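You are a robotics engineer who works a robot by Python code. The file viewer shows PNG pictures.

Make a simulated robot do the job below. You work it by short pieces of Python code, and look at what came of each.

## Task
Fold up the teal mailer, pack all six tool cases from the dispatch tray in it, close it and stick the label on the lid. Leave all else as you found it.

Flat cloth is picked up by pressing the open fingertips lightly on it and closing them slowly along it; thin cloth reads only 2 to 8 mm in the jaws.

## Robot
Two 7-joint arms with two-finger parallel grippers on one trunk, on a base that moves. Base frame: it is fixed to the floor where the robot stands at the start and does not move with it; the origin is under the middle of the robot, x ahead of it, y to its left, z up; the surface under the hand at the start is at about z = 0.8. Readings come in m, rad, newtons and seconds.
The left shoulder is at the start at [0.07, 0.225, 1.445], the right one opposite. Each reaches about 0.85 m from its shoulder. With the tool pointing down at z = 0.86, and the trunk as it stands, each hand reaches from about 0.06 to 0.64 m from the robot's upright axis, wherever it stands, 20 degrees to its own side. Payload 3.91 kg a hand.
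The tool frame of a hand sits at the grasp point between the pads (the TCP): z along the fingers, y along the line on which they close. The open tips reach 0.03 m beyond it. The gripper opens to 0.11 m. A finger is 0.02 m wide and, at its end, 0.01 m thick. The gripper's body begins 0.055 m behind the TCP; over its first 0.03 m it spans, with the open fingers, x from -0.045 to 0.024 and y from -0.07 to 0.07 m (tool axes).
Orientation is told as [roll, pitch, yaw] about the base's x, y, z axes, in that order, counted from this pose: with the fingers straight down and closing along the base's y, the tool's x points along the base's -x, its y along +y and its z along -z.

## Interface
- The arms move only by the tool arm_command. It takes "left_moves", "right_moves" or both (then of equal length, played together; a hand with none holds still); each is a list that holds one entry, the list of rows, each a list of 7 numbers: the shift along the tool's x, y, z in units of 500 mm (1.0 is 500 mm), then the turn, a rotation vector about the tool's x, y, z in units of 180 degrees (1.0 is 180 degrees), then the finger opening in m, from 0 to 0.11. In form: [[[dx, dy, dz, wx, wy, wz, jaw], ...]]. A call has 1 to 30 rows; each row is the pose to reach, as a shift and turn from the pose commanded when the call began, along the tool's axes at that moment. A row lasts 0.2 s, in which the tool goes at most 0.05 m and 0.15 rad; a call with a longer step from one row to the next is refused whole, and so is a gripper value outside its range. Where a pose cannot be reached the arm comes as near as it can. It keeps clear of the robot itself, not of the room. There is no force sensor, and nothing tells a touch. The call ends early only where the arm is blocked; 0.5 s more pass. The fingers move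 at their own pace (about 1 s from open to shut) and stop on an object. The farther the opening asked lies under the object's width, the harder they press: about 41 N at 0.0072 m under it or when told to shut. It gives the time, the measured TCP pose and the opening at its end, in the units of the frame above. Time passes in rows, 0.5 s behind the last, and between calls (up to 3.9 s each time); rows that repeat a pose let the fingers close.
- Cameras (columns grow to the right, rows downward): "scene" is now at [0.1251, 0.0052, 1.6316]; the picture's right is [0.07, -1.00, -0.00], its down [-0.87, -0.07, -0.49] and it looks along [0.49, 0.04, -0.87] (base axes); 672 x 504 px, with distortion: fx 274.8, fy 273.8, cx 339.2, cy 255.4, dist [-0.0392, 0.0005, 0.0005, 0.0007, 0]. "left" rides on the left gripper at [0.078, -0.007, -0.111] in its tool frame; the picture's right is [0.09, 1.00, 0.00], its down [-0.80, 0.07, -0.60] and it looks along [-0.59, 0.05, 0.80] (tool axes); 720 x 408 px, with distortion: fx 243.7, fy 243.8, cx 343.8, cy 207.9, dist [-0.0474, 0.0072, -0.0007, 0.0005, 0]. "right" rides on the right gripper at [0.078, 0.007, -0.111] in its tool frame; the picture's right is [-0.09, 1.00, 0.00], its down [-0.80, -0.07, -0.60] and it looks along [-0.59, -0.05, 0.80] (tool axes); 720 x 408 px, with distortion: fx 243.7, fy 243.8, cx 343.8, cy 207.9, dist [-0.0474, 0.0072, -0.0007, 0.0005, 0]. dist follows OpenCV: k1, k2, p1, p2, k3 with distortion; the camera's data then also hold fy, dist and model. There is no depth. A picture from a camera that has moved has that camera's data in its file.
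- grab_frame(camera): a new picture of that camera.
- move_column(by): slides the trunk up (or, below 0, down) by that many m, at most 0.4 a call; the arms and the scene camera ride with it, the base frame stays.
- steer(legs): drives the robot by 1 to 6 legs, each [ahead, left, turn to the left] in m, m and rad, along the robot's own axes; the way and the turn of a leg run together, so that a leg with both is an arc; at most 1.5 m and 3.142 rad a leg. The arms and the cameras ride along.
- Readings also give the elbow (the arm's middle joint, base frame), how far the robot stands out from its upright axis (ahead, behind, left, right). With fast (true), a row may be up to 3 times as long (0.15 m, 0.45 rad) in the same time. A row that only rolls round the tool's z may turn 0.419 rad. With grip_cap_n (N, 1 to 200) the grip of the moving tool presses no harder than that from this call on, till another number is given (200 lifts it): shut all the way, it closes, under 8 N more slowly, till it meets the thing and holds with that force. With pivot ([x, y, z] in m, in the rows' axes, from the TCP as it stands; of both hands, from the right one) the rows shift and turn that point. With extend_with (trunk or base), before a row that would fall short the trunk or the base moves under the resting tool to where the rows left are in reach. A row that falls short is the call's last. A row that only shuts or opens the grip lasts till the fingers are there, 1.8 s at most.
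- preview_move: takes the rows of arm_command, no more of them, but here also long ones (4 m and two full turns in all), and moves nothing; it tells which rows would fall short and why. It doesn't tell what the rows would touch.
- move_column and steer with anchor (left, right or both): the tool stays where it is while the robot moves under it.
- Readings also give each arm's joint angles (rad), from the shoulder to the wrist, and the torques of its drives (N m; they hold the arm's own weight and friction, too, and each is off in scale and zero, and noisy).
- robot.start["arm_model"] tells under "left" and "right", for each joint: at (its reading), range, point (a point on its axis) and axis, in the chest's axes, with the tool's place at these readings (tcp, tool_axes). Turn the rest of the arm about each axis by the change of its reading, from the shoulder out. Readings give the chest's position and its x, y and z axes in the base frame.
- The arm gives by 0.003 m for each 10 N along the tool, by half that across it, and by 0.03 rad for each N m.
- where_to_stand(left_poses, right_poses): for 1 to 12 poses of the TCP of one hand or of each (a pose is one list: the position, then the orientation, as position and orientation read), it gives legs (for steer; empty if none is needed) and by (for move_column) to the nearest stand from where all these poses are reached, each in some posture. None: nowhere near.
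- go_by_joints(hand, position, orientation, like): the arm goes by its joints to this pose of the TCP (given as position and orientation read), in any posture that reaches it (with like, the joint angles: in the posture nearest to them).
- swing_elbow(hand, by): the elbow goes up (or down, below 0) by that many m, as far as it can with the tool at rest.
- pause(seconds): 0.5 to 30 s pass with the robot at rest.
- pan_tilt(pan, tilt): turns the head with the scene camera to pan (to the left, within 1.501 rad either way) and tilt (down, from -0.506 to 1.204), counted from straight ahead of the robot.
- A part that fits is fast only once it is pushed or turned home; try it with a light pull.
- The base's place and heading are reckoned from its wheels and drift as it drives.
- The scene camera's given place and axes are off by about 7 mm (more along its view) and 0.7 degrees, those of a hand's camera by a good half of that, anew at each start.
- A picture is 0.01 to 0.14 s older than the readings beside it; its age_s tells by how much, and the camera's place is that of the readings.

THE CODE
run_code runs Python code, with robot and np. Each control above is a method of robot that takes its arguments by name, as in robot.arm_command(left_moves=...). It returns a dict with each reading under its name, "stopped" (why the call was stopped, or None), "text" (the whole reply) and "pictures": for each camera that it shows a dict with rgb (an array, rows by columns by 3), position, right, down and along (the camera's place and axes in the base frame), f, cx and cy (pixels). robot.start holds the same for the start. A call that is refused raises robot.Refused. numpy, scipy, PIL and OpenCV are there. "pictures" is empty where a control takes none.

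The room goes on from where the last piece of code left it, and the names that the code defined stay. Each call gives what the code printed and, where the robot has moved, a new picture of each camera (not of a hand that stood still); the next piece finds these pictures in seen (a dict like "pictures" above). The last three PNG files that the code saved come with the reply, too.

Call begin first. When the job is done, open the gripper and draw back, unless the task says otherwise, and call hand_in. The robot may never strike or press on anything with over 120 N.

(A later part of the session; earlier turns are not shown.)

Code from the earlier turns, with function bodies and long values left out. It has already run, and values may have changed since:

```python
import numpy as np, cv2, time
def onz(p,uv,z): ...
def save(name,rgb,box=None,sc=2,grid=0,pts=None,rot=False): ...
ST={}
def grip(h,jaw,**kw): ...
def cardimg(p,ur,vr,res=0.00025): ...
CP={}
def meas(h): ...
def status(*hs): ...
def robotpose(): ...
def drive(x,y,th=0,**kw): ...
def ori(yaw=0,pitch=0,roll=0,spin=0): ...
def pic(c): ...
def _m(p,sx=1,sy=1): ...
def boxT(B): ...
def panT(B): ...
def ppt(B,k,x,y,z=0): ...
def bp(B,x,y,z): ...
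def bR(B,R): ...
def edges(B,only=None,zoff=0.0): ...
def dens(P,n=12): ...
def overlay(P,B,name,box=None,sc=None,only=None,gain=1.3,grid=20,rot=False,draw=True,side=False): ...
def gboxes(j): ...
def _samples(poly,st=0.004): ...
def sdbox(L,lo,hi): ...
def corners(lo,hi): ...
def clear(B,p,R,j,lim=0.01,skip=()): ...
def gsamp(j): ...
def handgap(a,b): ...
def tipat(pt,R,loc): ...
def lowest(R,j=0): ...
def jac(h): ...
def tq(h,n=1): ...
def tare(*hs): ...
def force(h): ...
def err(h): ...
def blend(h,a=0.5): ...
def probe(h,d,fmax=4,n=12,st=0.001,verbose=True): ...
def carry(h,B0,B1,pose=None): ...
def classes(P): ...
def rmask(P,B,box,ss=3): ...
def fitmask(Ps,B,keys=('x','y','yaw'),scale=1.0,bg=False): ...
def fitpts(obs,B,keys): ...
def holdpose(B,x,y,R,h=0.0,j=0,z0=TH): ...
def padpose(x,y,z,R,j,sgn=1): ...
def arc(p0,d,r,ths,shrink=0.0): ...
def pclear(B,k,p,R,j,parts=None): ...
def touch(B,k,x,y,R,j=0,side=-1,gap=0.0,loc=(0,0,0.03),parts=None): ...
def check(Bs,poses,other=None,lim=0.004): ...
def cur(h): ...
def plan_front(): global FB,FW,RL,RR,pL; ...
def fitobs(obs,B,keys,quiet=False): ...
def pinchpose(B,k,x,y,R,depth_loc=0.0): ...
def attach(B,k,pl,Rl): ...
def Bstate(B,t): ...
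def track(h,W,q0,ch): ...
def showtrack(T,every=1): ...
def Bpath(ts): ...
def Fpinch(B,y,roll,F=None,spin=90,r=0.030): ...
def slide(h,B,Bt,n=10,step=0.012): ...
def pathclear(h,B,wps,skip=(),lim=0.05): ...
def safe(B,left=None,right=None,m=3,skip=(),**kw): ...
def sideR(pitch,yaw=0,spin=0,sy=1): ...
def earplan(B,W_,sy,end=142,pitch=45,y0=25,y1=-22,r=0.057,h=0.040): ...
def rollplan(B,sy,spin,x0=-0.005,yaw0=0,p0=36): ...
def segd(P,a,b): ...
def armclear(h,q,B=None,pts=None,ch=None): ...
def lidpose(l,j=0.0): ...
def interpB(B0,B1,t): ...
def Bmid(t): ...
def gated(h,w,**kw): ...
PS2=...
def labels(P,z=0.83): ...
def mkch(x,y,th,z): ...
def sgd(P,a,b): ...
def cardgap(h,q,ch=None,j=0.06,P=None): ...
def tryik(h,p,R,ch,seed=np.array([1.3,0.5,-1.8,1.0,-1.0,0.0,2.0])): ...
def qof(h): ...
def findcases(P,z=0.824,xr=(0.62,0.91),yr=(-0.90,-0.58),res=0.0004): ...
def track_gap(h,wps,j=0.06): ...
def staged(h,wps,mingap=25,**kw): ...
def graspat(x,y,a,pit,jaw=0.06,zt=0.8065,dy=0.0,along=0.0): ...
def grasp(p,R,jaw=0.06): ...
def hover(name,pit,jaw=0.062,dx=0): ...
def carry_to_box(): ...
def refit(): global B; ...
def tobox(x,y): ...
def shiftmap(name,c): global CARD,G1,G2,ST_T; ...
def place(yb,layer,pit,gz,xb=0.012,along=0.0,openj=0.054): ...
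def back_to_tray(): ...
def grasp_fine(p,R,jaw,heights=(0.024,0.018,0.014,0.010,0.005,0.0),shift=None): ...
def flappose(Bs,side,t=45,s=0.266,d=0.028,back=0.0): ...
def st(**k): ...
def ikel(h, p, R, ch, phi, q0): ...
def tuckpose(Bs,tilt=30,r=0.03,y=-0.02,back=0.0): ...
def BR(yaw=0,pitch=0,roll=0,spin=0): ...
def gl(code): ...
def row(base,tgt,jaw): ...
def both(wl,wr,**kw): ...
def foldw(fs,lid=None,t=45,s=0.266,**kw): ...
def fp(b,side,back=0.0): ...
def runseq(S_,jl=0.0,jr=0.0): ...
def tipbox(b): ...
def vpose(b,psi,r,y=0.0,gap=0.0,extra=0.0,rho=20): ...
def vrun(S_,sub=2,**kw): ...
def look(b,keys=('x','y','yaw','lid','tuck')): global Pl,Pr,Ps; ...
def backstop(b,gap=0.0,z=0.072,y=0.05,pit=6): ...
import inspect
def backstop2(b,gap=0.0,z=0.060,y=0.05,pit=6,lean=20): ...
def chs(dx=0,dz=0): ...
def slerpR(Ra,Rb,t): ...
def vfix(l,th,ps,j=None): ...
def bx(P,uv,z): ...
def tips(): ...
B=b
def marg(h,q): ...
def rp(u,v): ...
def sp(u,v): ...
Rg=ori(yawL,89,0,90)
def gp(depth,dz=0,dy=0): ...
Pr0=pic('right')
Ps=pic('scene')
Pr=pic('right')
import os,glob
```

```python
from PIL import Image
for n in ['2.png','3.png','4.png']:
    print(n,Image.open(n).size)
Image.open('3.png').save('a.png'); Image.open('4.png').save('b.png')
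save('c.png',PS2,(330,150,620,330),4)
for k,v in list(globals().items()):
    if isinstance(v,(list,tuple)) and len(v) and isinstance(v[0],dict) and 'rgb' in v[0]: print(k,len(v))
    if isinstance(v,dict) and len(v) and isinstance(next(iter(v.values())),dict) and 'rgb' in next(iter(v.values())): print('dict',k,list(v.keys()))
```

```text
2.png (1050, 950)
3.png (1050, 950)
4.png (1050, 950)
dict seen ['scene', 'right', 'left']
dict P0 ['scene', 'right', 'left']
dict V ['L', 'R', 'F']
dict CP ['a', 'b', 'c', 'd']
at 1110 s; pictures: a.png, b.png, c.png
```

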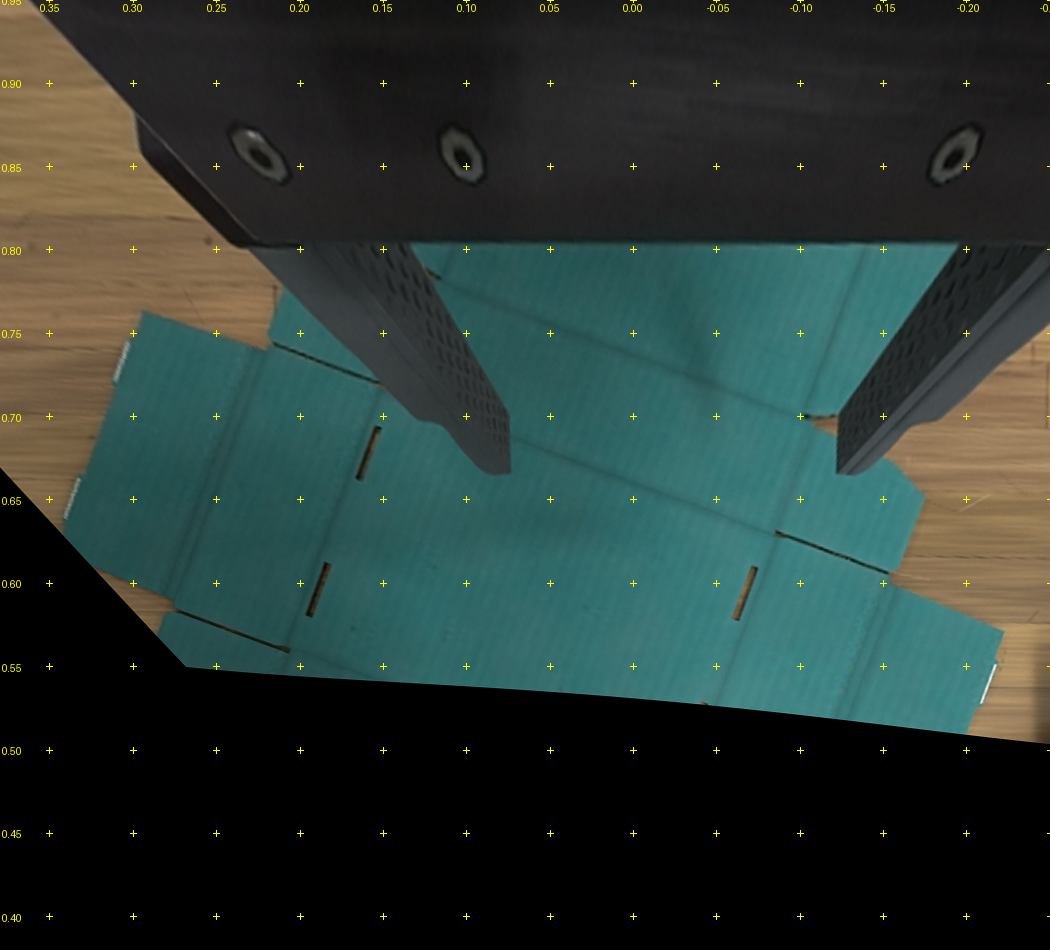

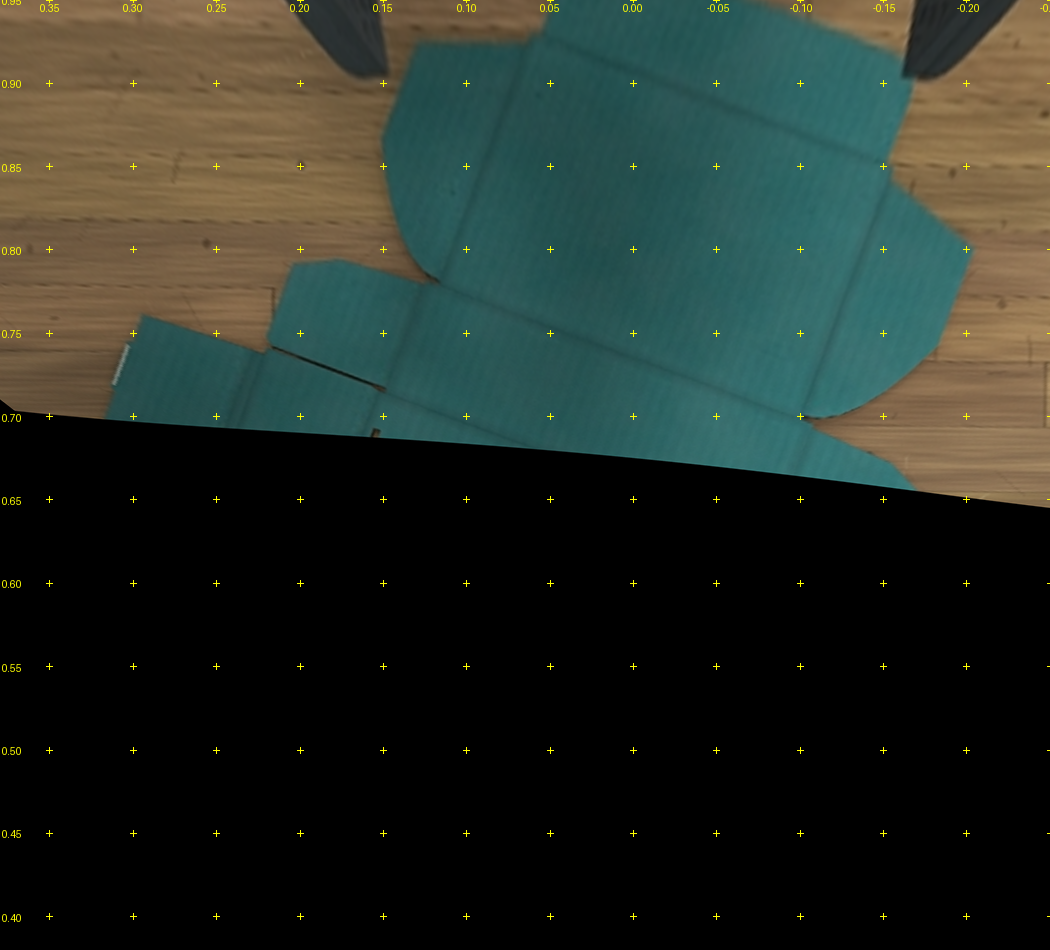

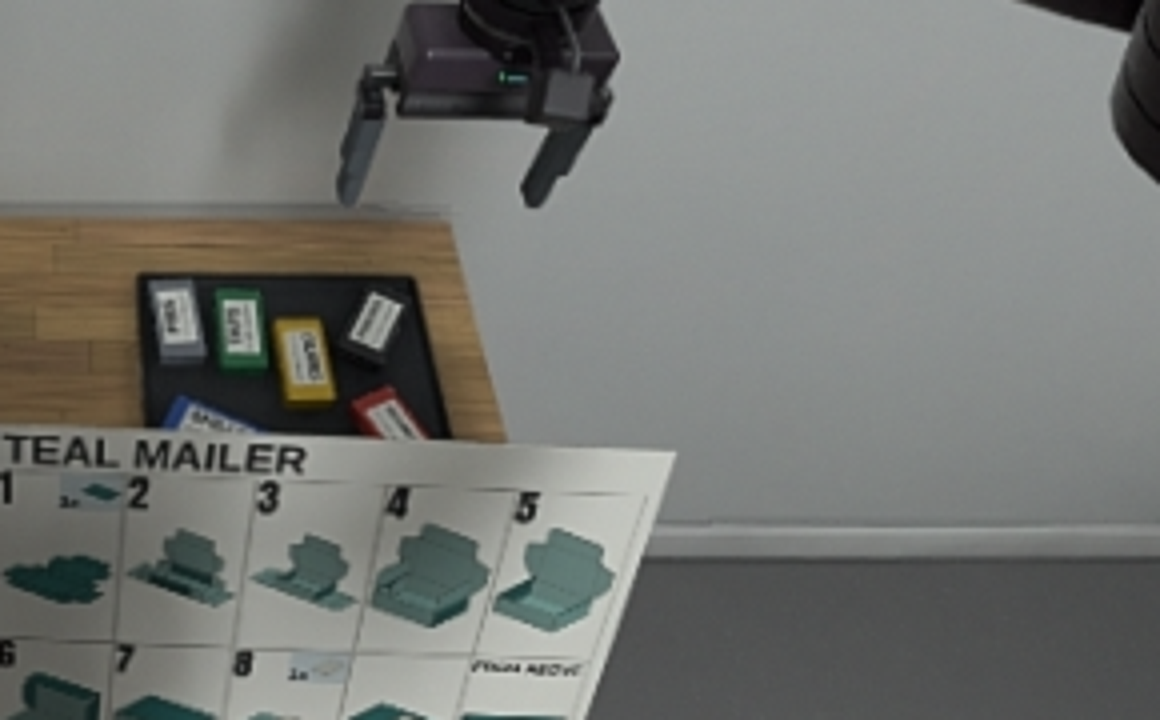

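```python
ims=[np.ascontiguousarray(CP[k]['rgb'][:240][::-1,::-1]) for k in 'abcd']
Image.fromarray(np.vstack([np.hstack(ims[:2]),np.hstack(ims[2:])])).save('a.png')
save('b.png',PS2,(400,300,540,380),8)
```

```text
at 1110 s; pictures: a.png, b.png
```

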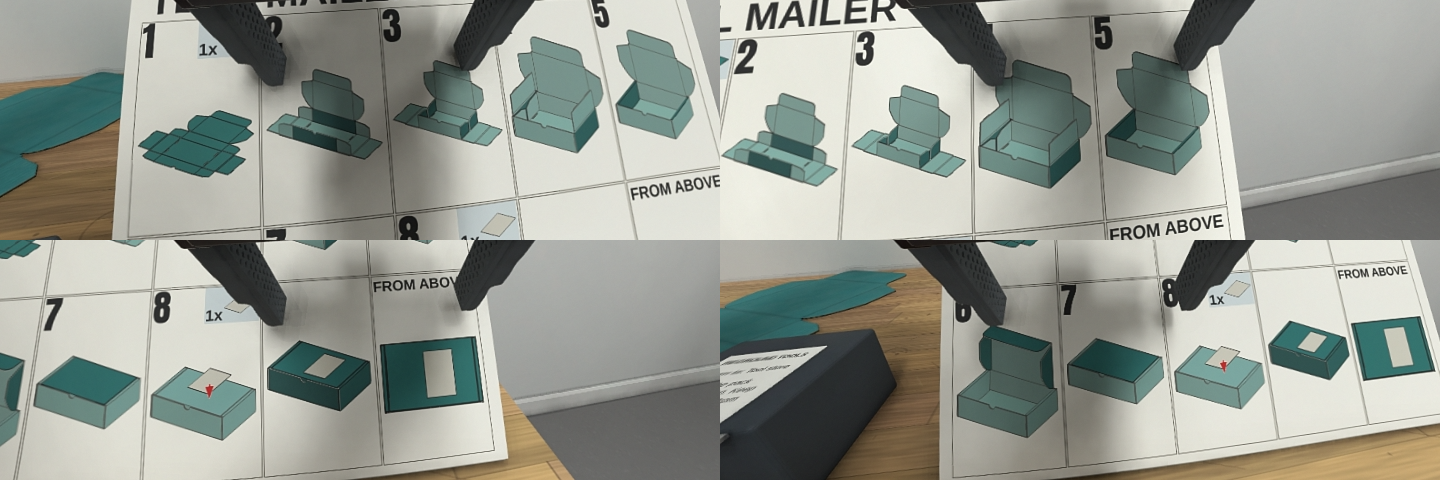

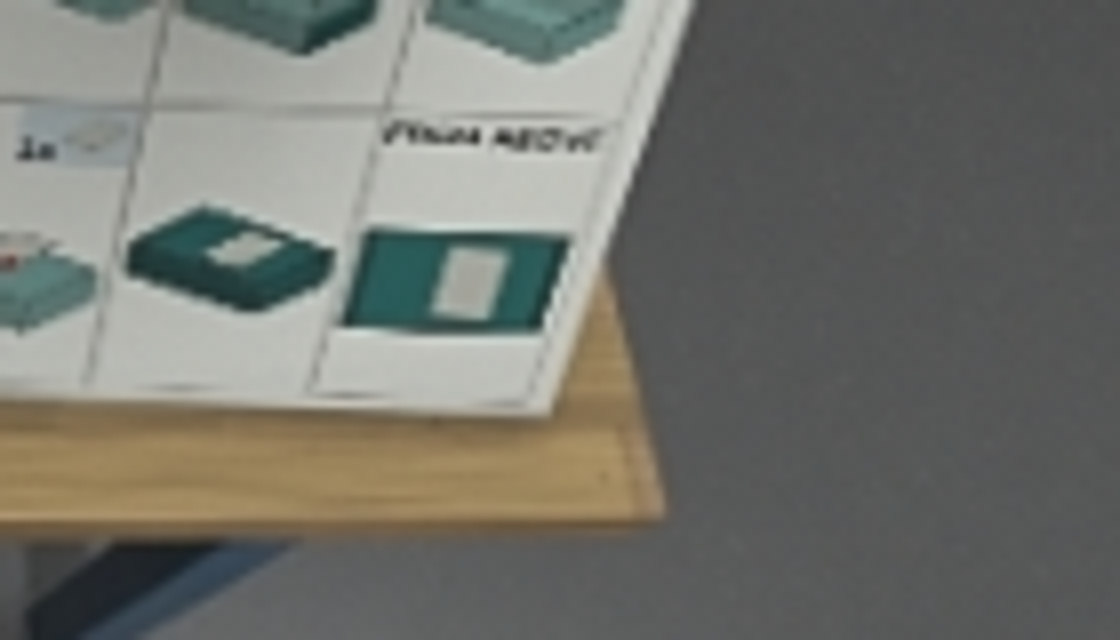

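```python
LL=0.1155; GD=0.0155; LZ=0.0712
def laypose(b,al=11,dz=0.0,xc=0.001,yc=-0.017,dx=0.0):
    R=ori(b['yaw'],90-al,0,90)
    far=bp(b,xc+LL/2+dx,yc,LZ+dz)
    return far-R[:,2]*(LL-GD+0.03),R
def presspose(b,x,y,z,yaw=-45,pit=35,al=0):
    R=ori(b['yaw']+yaw,pit,0,0); M=bR(b,np.eye(3))
    n=M@np.array([np.sin(np.radians(al)),0,np.cos(np.radians(al))])
    C=[R@np.array([sx*0.009,sy*0.009,0.03]) for sx in (1,-1) for sy in (1,-1)]
    h=np.array([c@n for c in C]); c=np.mean([C[i] for i in range(4) if h[i]<h.min()+0.0008],0)
    return bp(b,x,y,z)-c,R
pR,RR9=laypose(B)
print(clear(B,pR,RR9,0.0,0.03))
for yaw,pit in [(-45,35),(-35,40),(-60,35),(-50,45)]:
    pL,RL9=presspose(B,0.05,-0.017,0.073,yaw,pit,11)
    print(yaw,pit,'gap',handgap((pL,RL9,0),(pR,RR9,0)),clear(B,pL,RL9,0,0.03))
    for rx,cz in [(-0.09,1.30),(-0.05,1.30)]:
        ch=mkch(rx,0.065,0.056,cz)
        showtrack(track('left',[(pL+np.array([0,0.05,0.08]),RL9,0),(pL,RL9,0)],qof('left'),ch)[-1:])
for rx,cz in [(-0.09,1.30),(-0.05,1.30)]:
    ch=mkch(rx,0.065,0.056,cz); print('right',rx)
    showtrack(track('right',[(np.array([0.40,-0.1,0.95]),RR9,0),(pR+np.array([0,0,0.04]),RR9,0),(pR,RR9,0),(pR-RR9[:,2]*0.06,RR9,0)],qof('right'),ch))
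```

```text
{'F': ('fin+', 10.7), 'lid': ('tip+', 6.5), 'tuck': ('fin+', 9.2)}
-45 35 gap 33.3 {'B': ('tip+', 12.9), 'lid': ('tip-', -1.1)}
   [ 1.02  0.37 -1.29  1.18 -0.76 -0.38  1.25] 0.0 0.71 [0.21 0.4  1.16]
   [ 0.96  0.46 -1.27  1.38 -0.76 -0.46  1.3 ] 0.0 0.71 [0.23 0.42 1.15]
-35 40 gap 26.9 {'B': ('tip+', 15.0), 'lid': ('tip-', -1.2)}
   [ 0.97  0.42 -1.31  1.31 -0.59 -0.52  1.36] 0.0 0.82 [0.2  0.41 1.14]
   [ 0.91  0.5  -1.31  1.48 -0.58 -0.6   1.39] 0.0 0.89 [0.22 0.43 1.14]
-60 35 gap 38.7 {'B': ('tip+', 12.5), 'lid': ('tip+', -1.0)}
   [ 1.07  0.33 -1.3   1.04 -0.84 -0.15  1.  ] 0.0 0.63 [0.22 0.39 1.17]
   [ 1.    0.44 -1.26  1.27 -0.84 -0.25  1.06] 0.0 0.63 [0.24 0.42 1.15]
-50 45 gap 23.5 {'B': ('tip+', 14.5), 'lid': ('tip-', -0.9), 'tuck': ('cam', 27.6), 'eFL': ('cam', 27.9), 'SL': ('cam', 21.2), 'spL': ('cam', 20.4), 'IL': ('cam', 20.4), 'wL': ('cam', 21.0)}
   [ 0.93  0.46 -1.26  1.26 -0.56 -0.26  1.07] 0.0 0.86 [0.19 0.42 1.14]
   [ 0.86  0.55 -1.25  1.45 -0.54 -0.34  1.1 ] 0.0 0.92 [0.21 0.45 1.13]
right -0.09
   [-0.49  0.27 -0.26  2.03  0.28 -0.14 -1.44] 0.0 0.49 [-0.12 -0.24  1.03]
   [-0.26 -0.14 -0.57  1.69  0.51 -0.05 -1.78] 0.0 0.27 [-0.07 -0.11  1.01]
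   [-0.24 -0.14 -0.54  1.56  0.49  0.04 -1.71] 0.0 0.27 [-0.06 -0.11  1.01]
   [-0.41 -0.08 -0.61  1.73  0.53  0.07 -1.75] 0.0 0.32 [-0.11 -0.13  1.02]
right -0.05
   [-0.63  0.28 -0.26  2.1   0.3  -0.08 -1.46] 0.0 0.41 [-0.11 -0.24  1.05]
   [-0.39 -0.13 -0.59  1.78  0.5   0.   -1.83] 0.0 0.27 [-0.06 -0.11  1.02]
   [-0.36 -0.13 -0.56  1.65  0.48  0.09 -1.76] 0.0 0.27 [-0.06 -0.11  1.02]
   [-0.53 -0.07 -0.63  1.79  0.52  0.14 -1.79] 0.0 0.33 [-0.1  -0.13  1.03]
at 1110 s; pictures: none, as the robot has not moved
```

```python
ok=gated('right',[(np.array([0.36,-0.12,0.95]),RR9,0.0)],step=0.02); status()
if ok:
    x,y,th=robotpose(); drive(x+0.05*np.cos(th),y+0.05*np.sin(th),th)
    Ps=pic('scene');Pl=pic('left');Pr=pic('right')
    B=fitmask([Ps,Pr,Pl],B,('x','y','yaw'),1.0,bg=True)
    pR,RR9=laypose(B)
    w=[(pR+np.array([0,0,0.04]),RR9,0.0)]
    print(pathclear('right',B,w),handgap(w[0],cur('left')))
    ok=gated('right',w,step=0.02); status(); print(ST['right_elbow'])
Ps=pic('scene');Pl=pic('left');Pr=pic('right')
overlay(Ps,B,'a.png',box=(270,190,410,310))
```

```text
l p [0.3001 0.3148 0.9688] z [ 0.23 -0.11 -0.97] x [-0.88  0.4  -0.26] jaw 0.1002 err [-1.3  0.7 -2.7] [-0.  -0.1  0.1] q [ 0.91  1.05 -1.06  1.98 -1.36 -0.39  1.85]
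r p [ 0.3614 -0.1209  0.9484] z [ 0.98  0.11 -0.19] x [ 0.11 -0.99 -0.  ] jaw 0.0006 err [ 1.4 -0.9 -1.6] [ 0.1 -0.3  0.1] q [-0.47  0.31 -0.21  1.99  0.24 -0.12 -1.37]
None [-0.09    0.0661  0.054 ] [0.521, 0.265, 0.554, 0.38]
fit {'x': 0.4936, 'y': 0.1088, 'yaw': 5.8836} 9051
[(46.5, 'lid', 'tip+')] 133.4
l p [0.3502 0.3184 0.9715] z [ 0.23 -0.11 -0.97] x [-0.88  0.4  -0.26] jaw 0.1002 err [1.8 0.7 0.8] [-0.  -0.1  0. ] q [ 0.92  1.05 -1.06  1.98 -1.37 -0.4   1.85]
r p [0.4255 0.0857 0.9382] z [ 0.98  0.1  -0.2 ] x [ 0.1  -0.99  0.  ] jaw 0.0006 err [-1.3  0.8  2.2] [-0.1  0.3 -0.1] q [-0.24 -0.11 -0.59  1.68  0.54 -0.05 -1.75]
[-0.0761, -0.1037, 1.0145]
at 1118 s; pictures: scene, right, left, a.png
```

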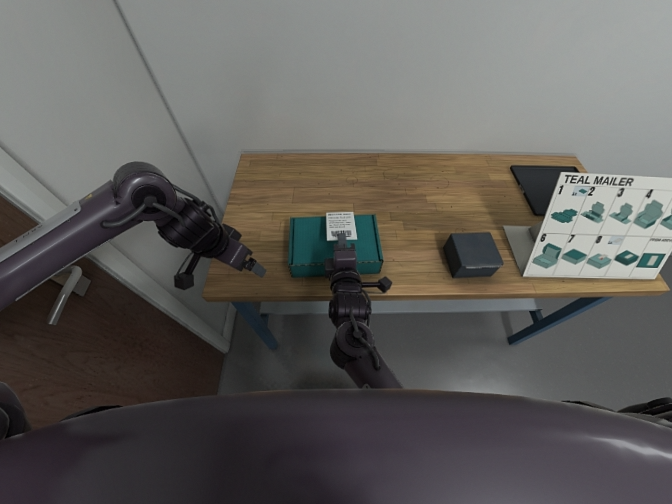

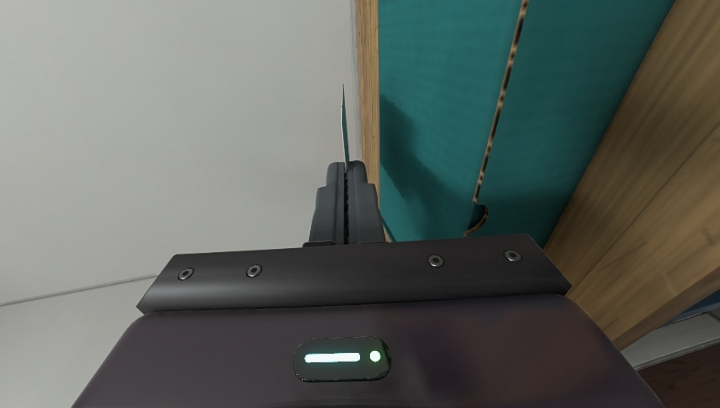

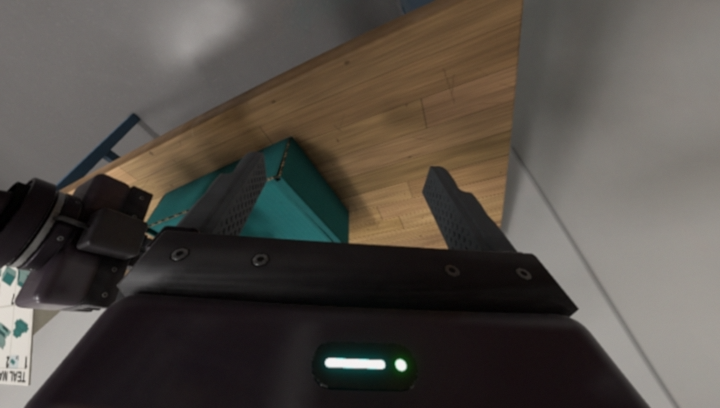

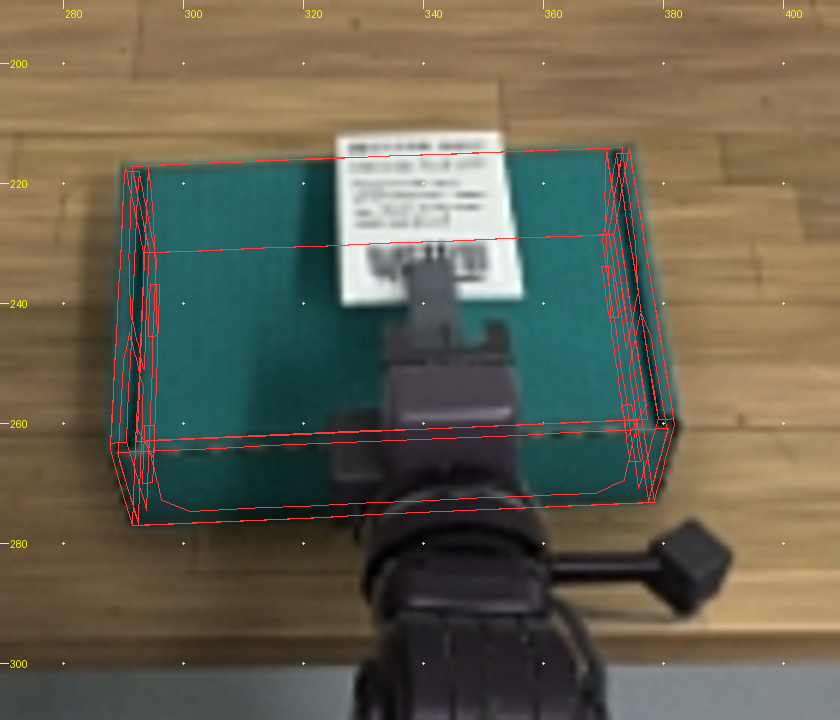

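```python
def sp(u,v): return (270+u/6-0.5,190+v/6-0.5)
pm,Rm=meas('right')[:2]
def onplane(P,uv,p0,n):
    a=onz(P,uv,0.8); o=np.array(P['position']); d=a-o; return o+d*((p0-o)@n)/(d@n)
for n,uv in [('farL',sp(336,136)),('farR',sp(500,131)),('nearL',sp(342,305)),('nearR',sp(524,298))]:
    q=onplane(Ps,uv,pm,Rm[:,1]); print(n,tobox(q[0],q[1]),round(q[2]-0.8,4),np.round(Rm.T@(q-pm),4))
for uv in [sp(121,163),sp(631,146),sp(110,449),sp(679,425)]: print(bx(Ps,uv,0.0715))
pL,RL9=presspose(B,0.046,-0.017,0.0735,-60,35,11)
wl=[(bp(B,-0.02,0.15,0.18),RL9,0.0),(pL+np.array([0,0.07,0.08]),RL9,0.0)]
print([handgap(w,cur('right')) for w in wl],pathclear('left',B,wl))
ok=gated('left',wl,step=0.02); status()
Ps=pic('scene');Pl=pic('left');Pr=pic('right')
```

```text
farL [0.0627 0.0205] 0.1117 [-0.0367 -0.      0.1353]
farR [ 0.0619 -0.0572] 0.1119 [ 0.041  -0.      0.1346]
nearL [-0.0521  0.0205] 0.1346 [-0.0365  0.      0.0183]
nearR [-0.0523 -0.0569] 0.1347 [0.0408 0.     0.0182]
[0.0857 0.1284]
[ 0.0843 -0.1274]
[-0.0806  0.1265]
[-0.0809 -0.1283]
[np.float64(122.2), np.float64(108.3)] [(99, '', ''), (99, '', '')]
l p [0.5449 0.1797 0.9831] z [ 0.34 -0.46 -0.82] x [-0.48  0.66 -0.57] jaw 0.0002 err [ 2.3 -0.2 -0.1] [ 0.1 -0.   0.2] q [ 1.12  0.53 -1.16  1.23 -1.03 -0.15  1.03]
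r p [0.4253 0.086  0.9377] z [ 0.98  0.1  -0.2 ] x [ 0.1  -0.99  0.  ] jaw 0.0006 err [-1.5  1.2  1.7] [-0.1  0.3 -0.1] q [-0.24 -0.11 -0.59  1.68  0.54 -0.05 -1.75]
at 1121 s; pictures: scene, left
```

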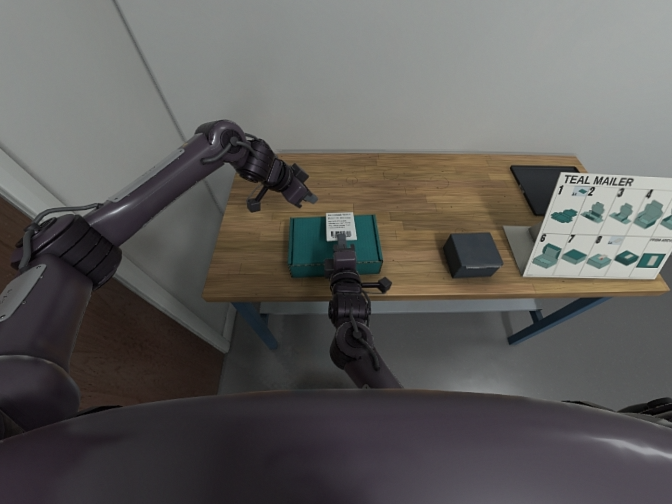

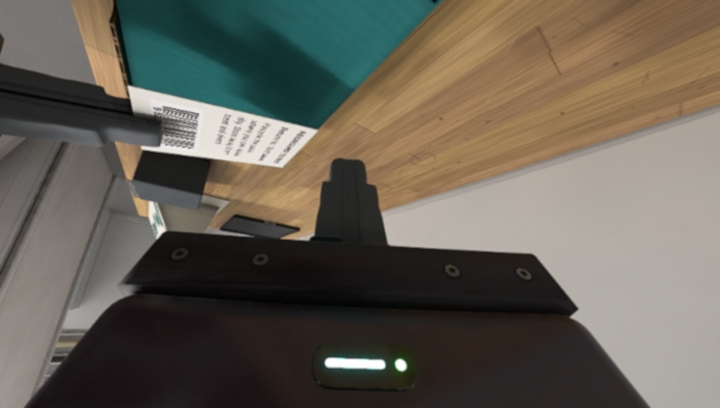

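```python
Mb=bR(B,np.eye(3))
pR2=pR+Mb@np.array([-0.001,0,0.0])
ok=gated('right',[(pR2+np.array([0,0,0.01]),RR9,0.0),(pR2,RR9,0.0)],step=0.006); status()
pm,Rm=meas('right')[:2]; fe=pm+Rm[:,2]*0.1315; print('far edge',tobox(fe[0],fe[1]),fe[2]-0.8)
wl=[(pL+np.array([0,0.0,0.03]),RL9,0.0),(pL+np.array([0,0.0,0.010]),RL9,0.0)]
print([handgap(w,cur('right')) for w in wl])
if ok: ok=gated('left',wl,step=0.012); status()
Ps=pic('scene');Pl=pic('left');Pr=pic('right')
save('a.png',Pr,(270,40,450,240),5,20)
save('b.png',Pl,(60,40,420,240),3.2,20)
```

```text
l p [0.545  0.1798 0.9828] z [ 0.34 -0.46 -0.82] x [-0.48  0.66 -0.57] jaw 0.0002 err [ 2.4 -0.1 -0.4] [ 0.1 -0.   0.3] q [ 1.12  0.53 -1.16  1.23 -1.03 -0.15  1.03]
r p [0.4255 0.0847 0.8974] z [ 0.98  0.1  -0.2 ] x [ 0.1  -0.99  0.  ] jaw 0.0005 err [-0.4 -0.1  1.4] [-0.1  0.3 -0.1] q [-0.22 -0.12 -0.57  1.54  0.52  0.05 -1.68]
far edge [ 0.0587 -0.0173] 0.07168801463145624
[np.float64(65.9), np.float64(47.3)]
l p [0.544  0.1111 0.9118] z [ 0.34 -0.46 -0.82] x [-0.48  0.66 -0.57] jaw 0.0002 err [ 1.4  1.2 -1.4] [ 0.2 -0.1  0.3] q [ 1.04  0.34 -1.23  1.06 -0.87 -0.2   0.97]
r p [0.4261 0.0842 0.8956] z [ 0.98  0.1  -0.2 ] x [ 0.1  -0.99  0.  ] jaw 0.0005 err [ 0.3 -0.5 -0.4] [-0.1  0.3 -0.1] q [-0.22 -0.12 -0.57  1.54  0.52  0.05 -1.68]
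at 1126 s; pictures: scene, right, left, a.png, b.png
```

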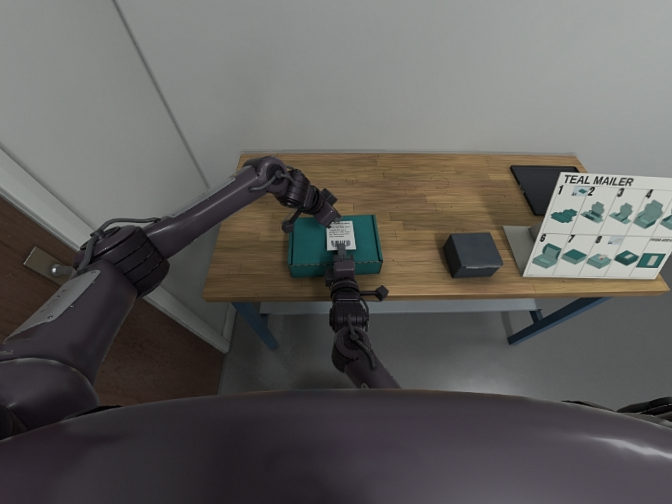

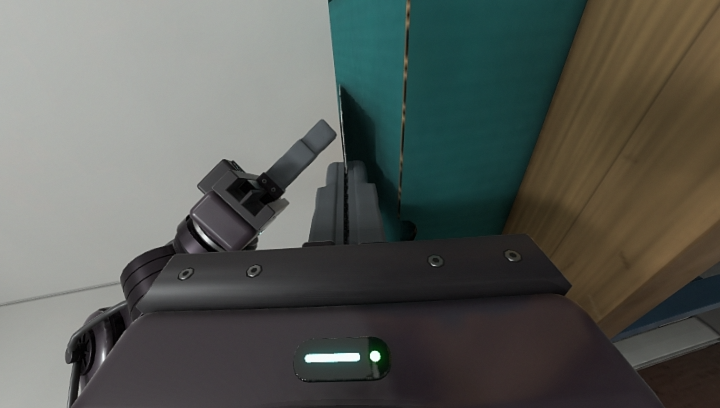

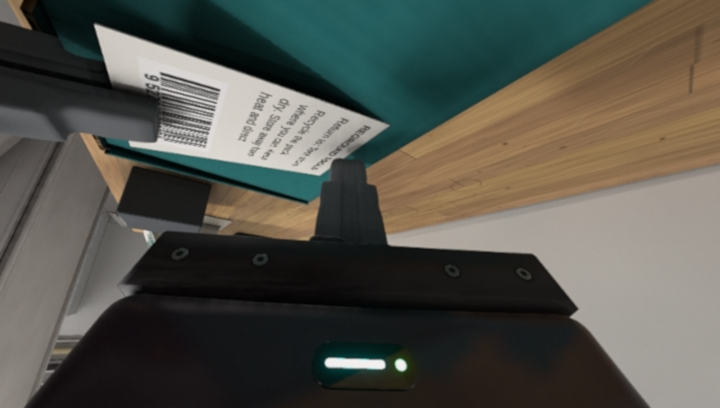

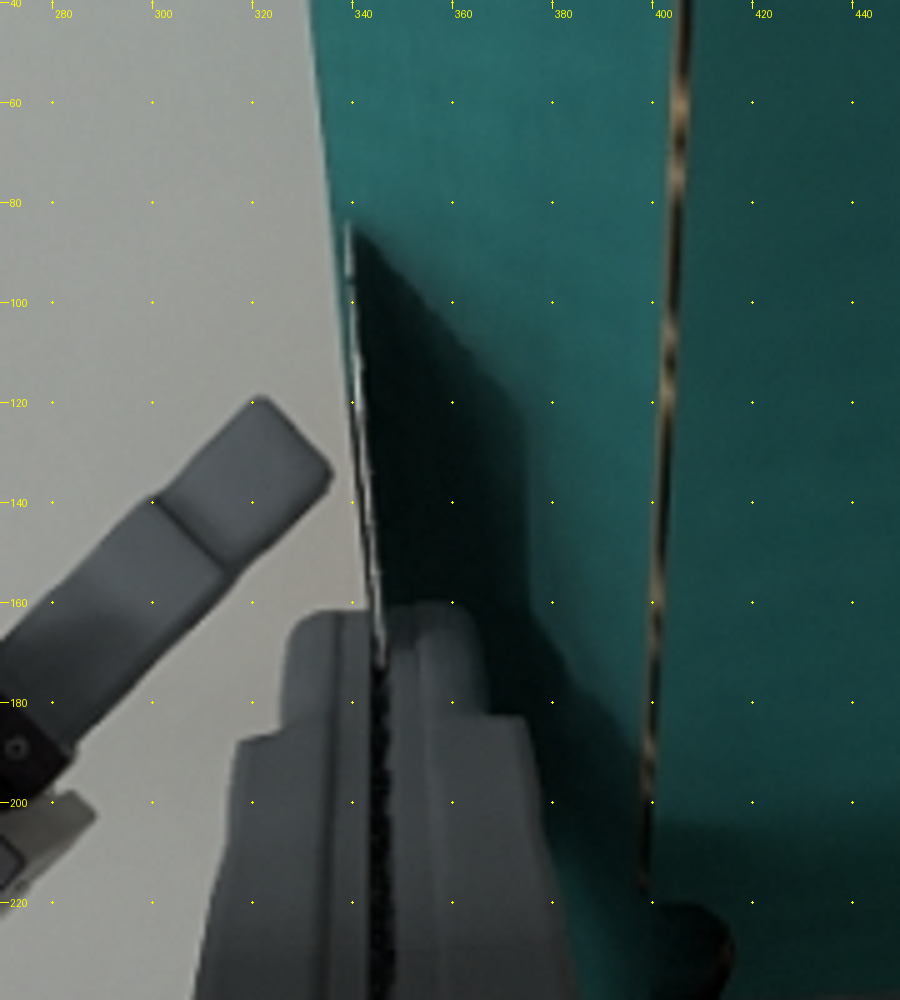

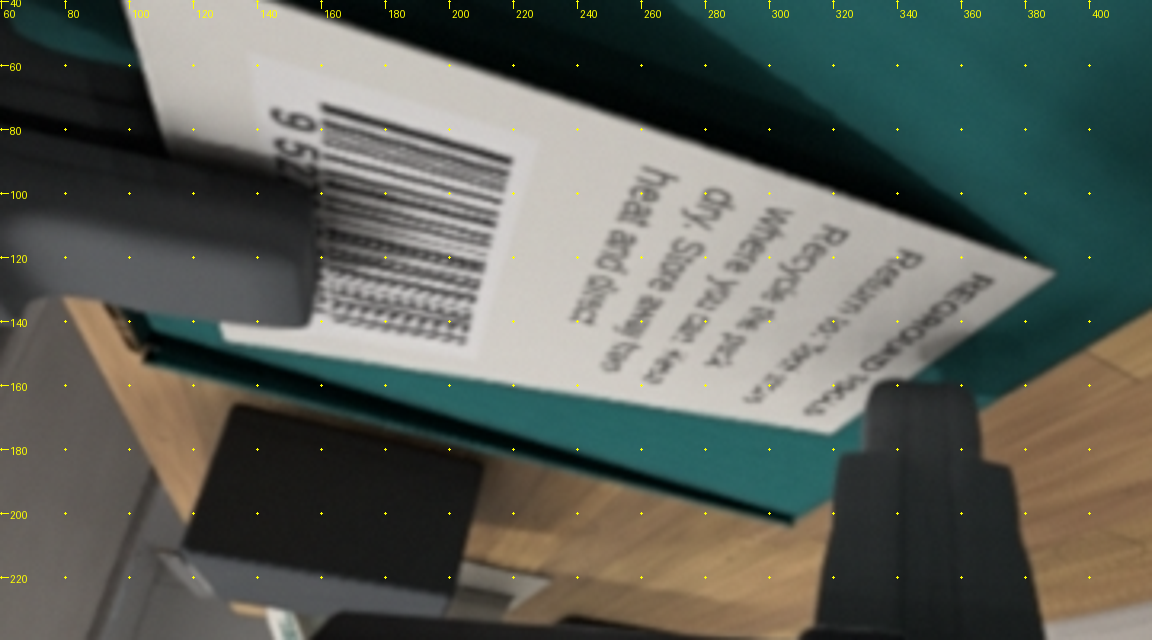

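```python
tare('left')
pc,Rc,_=cur('left')
ok=gated('left',[(pc+Mb@np.array([-0.004,0,-0.002]),Rc,0.0),(pc+Mb@np.array([-0.004,0,-0.0065]),Rc,0.0)],step=0.002); status(); print(force('left'))
Ps=pic('scene');Pl=pic('left');Pr=pic('right')
save('a.png',Pr,(270,40,450,240),5,20)
save('b.png',Pl,(60,40,420,240),3.2,20)
```

```text
l p [0.5389 0.11   0.9057] z [ 0.34 -0.46 -0.82] x [-0.48  0.66 -0.57] jaw 0.0002 err [ 0.2  0.6 -1. ] [ 0.1 -0.   0.3] q [ 1.03  0.34 -1.23  1.07 -0.85 -0.21  0.96]
r p [0.4261 0.0842 0.8956] z [ 0.98  0.1  -0.2 ] x [ 0.1  -0.99  0.  ] jaw 0.0005 err [ 0.3 -0.5 -0.4] [-0.1  0.3 -0.1] q [-0.22 -0.12 -0.57  1.54  0.52  0.05 -1.68]
[-0.5913  1.3678  1.6856]
at 1127 s; pictures: scene, left, a.png, b.png
```

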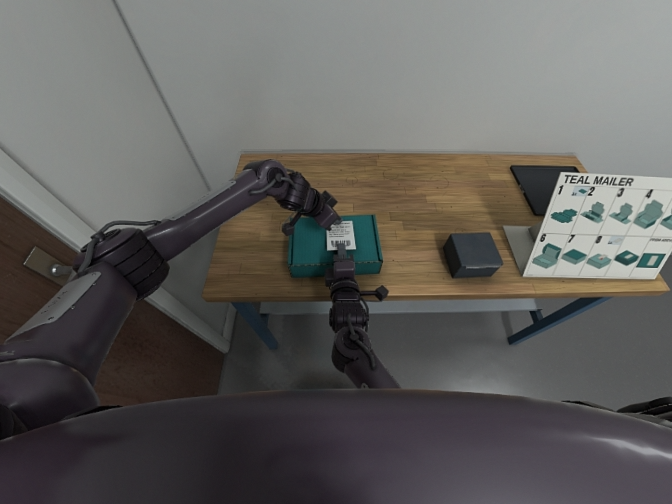

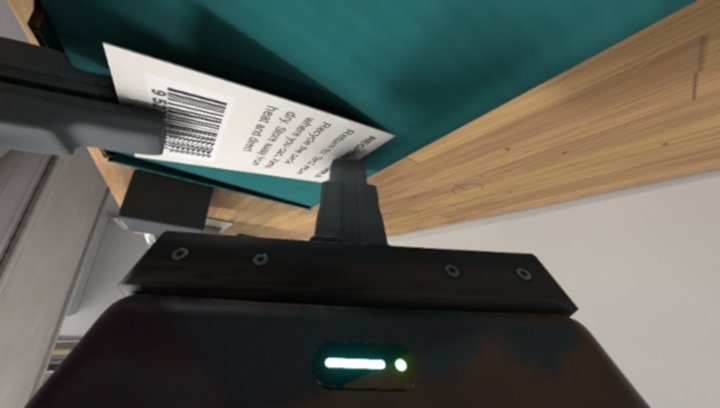

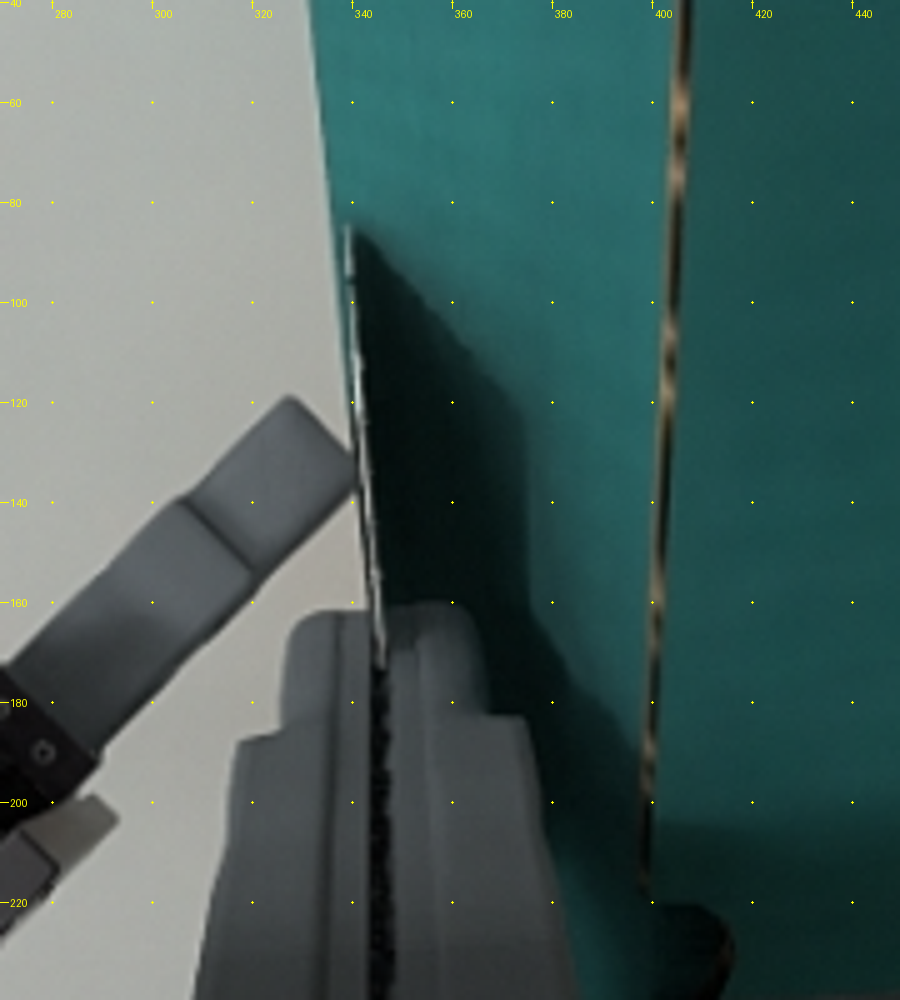

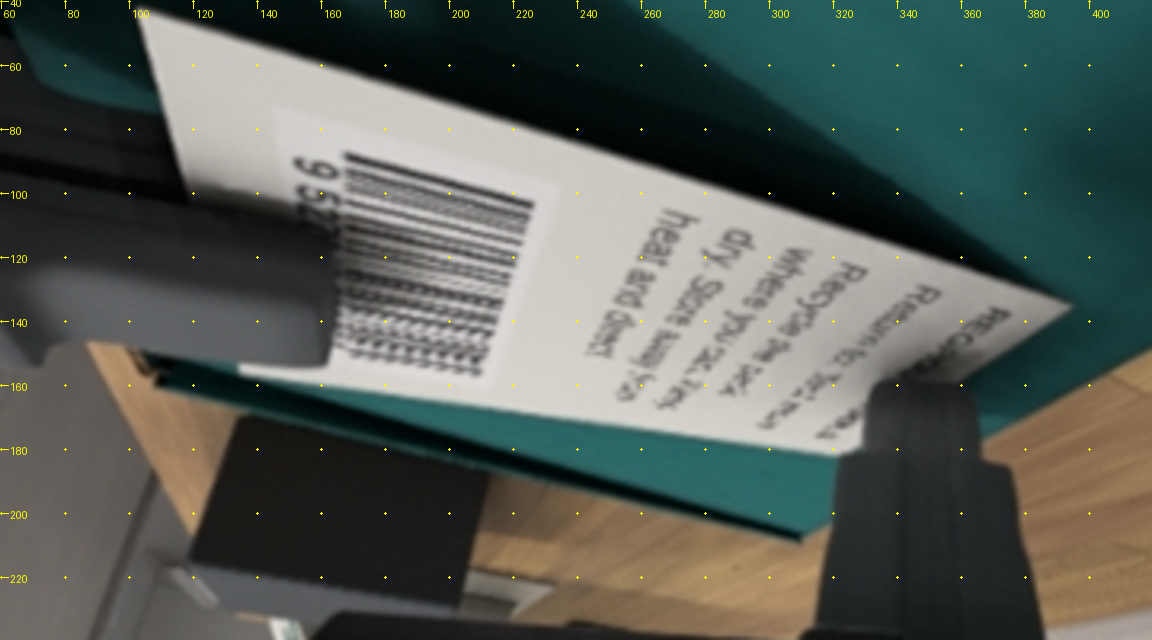

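```python
pc,Rc,_=cur('left')
ok=gated('left',[(pc+np.array([0,0,-0.002]),Rc,0.0)],step=0.002); print(force('left'))
grip('right',0.008)
pc,Rc,_=cur('left')
ok=gated('left',[(pc+np.array([0,0,-0.001]),Rc,0.0)],step=0.002); print(force('left'))
Pr=pic('right'); save('c.png',Pr,(270,40,450,240),5,20)
p,R,j=cur('right')
ok=gated('right',[(p+Mb@np.array([-0.012,0,-0.001]),R,0.008),(p+Mb@np.array([-0.030,0,-0.001]),R,0.008)],step=0.003); status()
Ps=pic('scene');Pl=pic('left');Pr=pic('right')
save('a.png',Pr,(270,40,450,240),5,20)
save('b.png',Pl,(0,0,420,240),2.8,20)
```

```text
[-2.623   3.1181  5.8144]
r p [0.4263 0.0853 0.896 ] z [ 0.98  0.1  -0.2 ] x [ 0.1  -0.99  0.  ] jaw 0.0076 err [ 0.4  0.6 -0. ] [-0.1  0.4 -0.1] q [-0.22 -0.12 -0.57  1.54  0.52  0.05 -1.68]
[0.5657 2.2852 4.9422]
l p [0.539  0.1093 0.9041] z [ 0.34 -0.46 -0.82] x [-0.48  0.66 -0.57] jaw 0.0002 err [ 0.3 -0.1  0.4] [ 0.2 -0.1  0.2] q [ 1.02  0.34 -1.23  1.07 -0.85 -0.21  0.96]
r p [0.3961 0.0819 0.8945] z [ 0.98  0.1  -0.2 ] x [ 0.1  -0.99  0.  ] jaw 0.0074 err [ 0.1  0.2 -0.5] [-0.1  0.4 -0.1] q [-0.3  -0.09 -0.6   1.6   0.55  0.07 -1.69]
at 1132 s; pictures: scene, right, c.png, a.png, b.png
```

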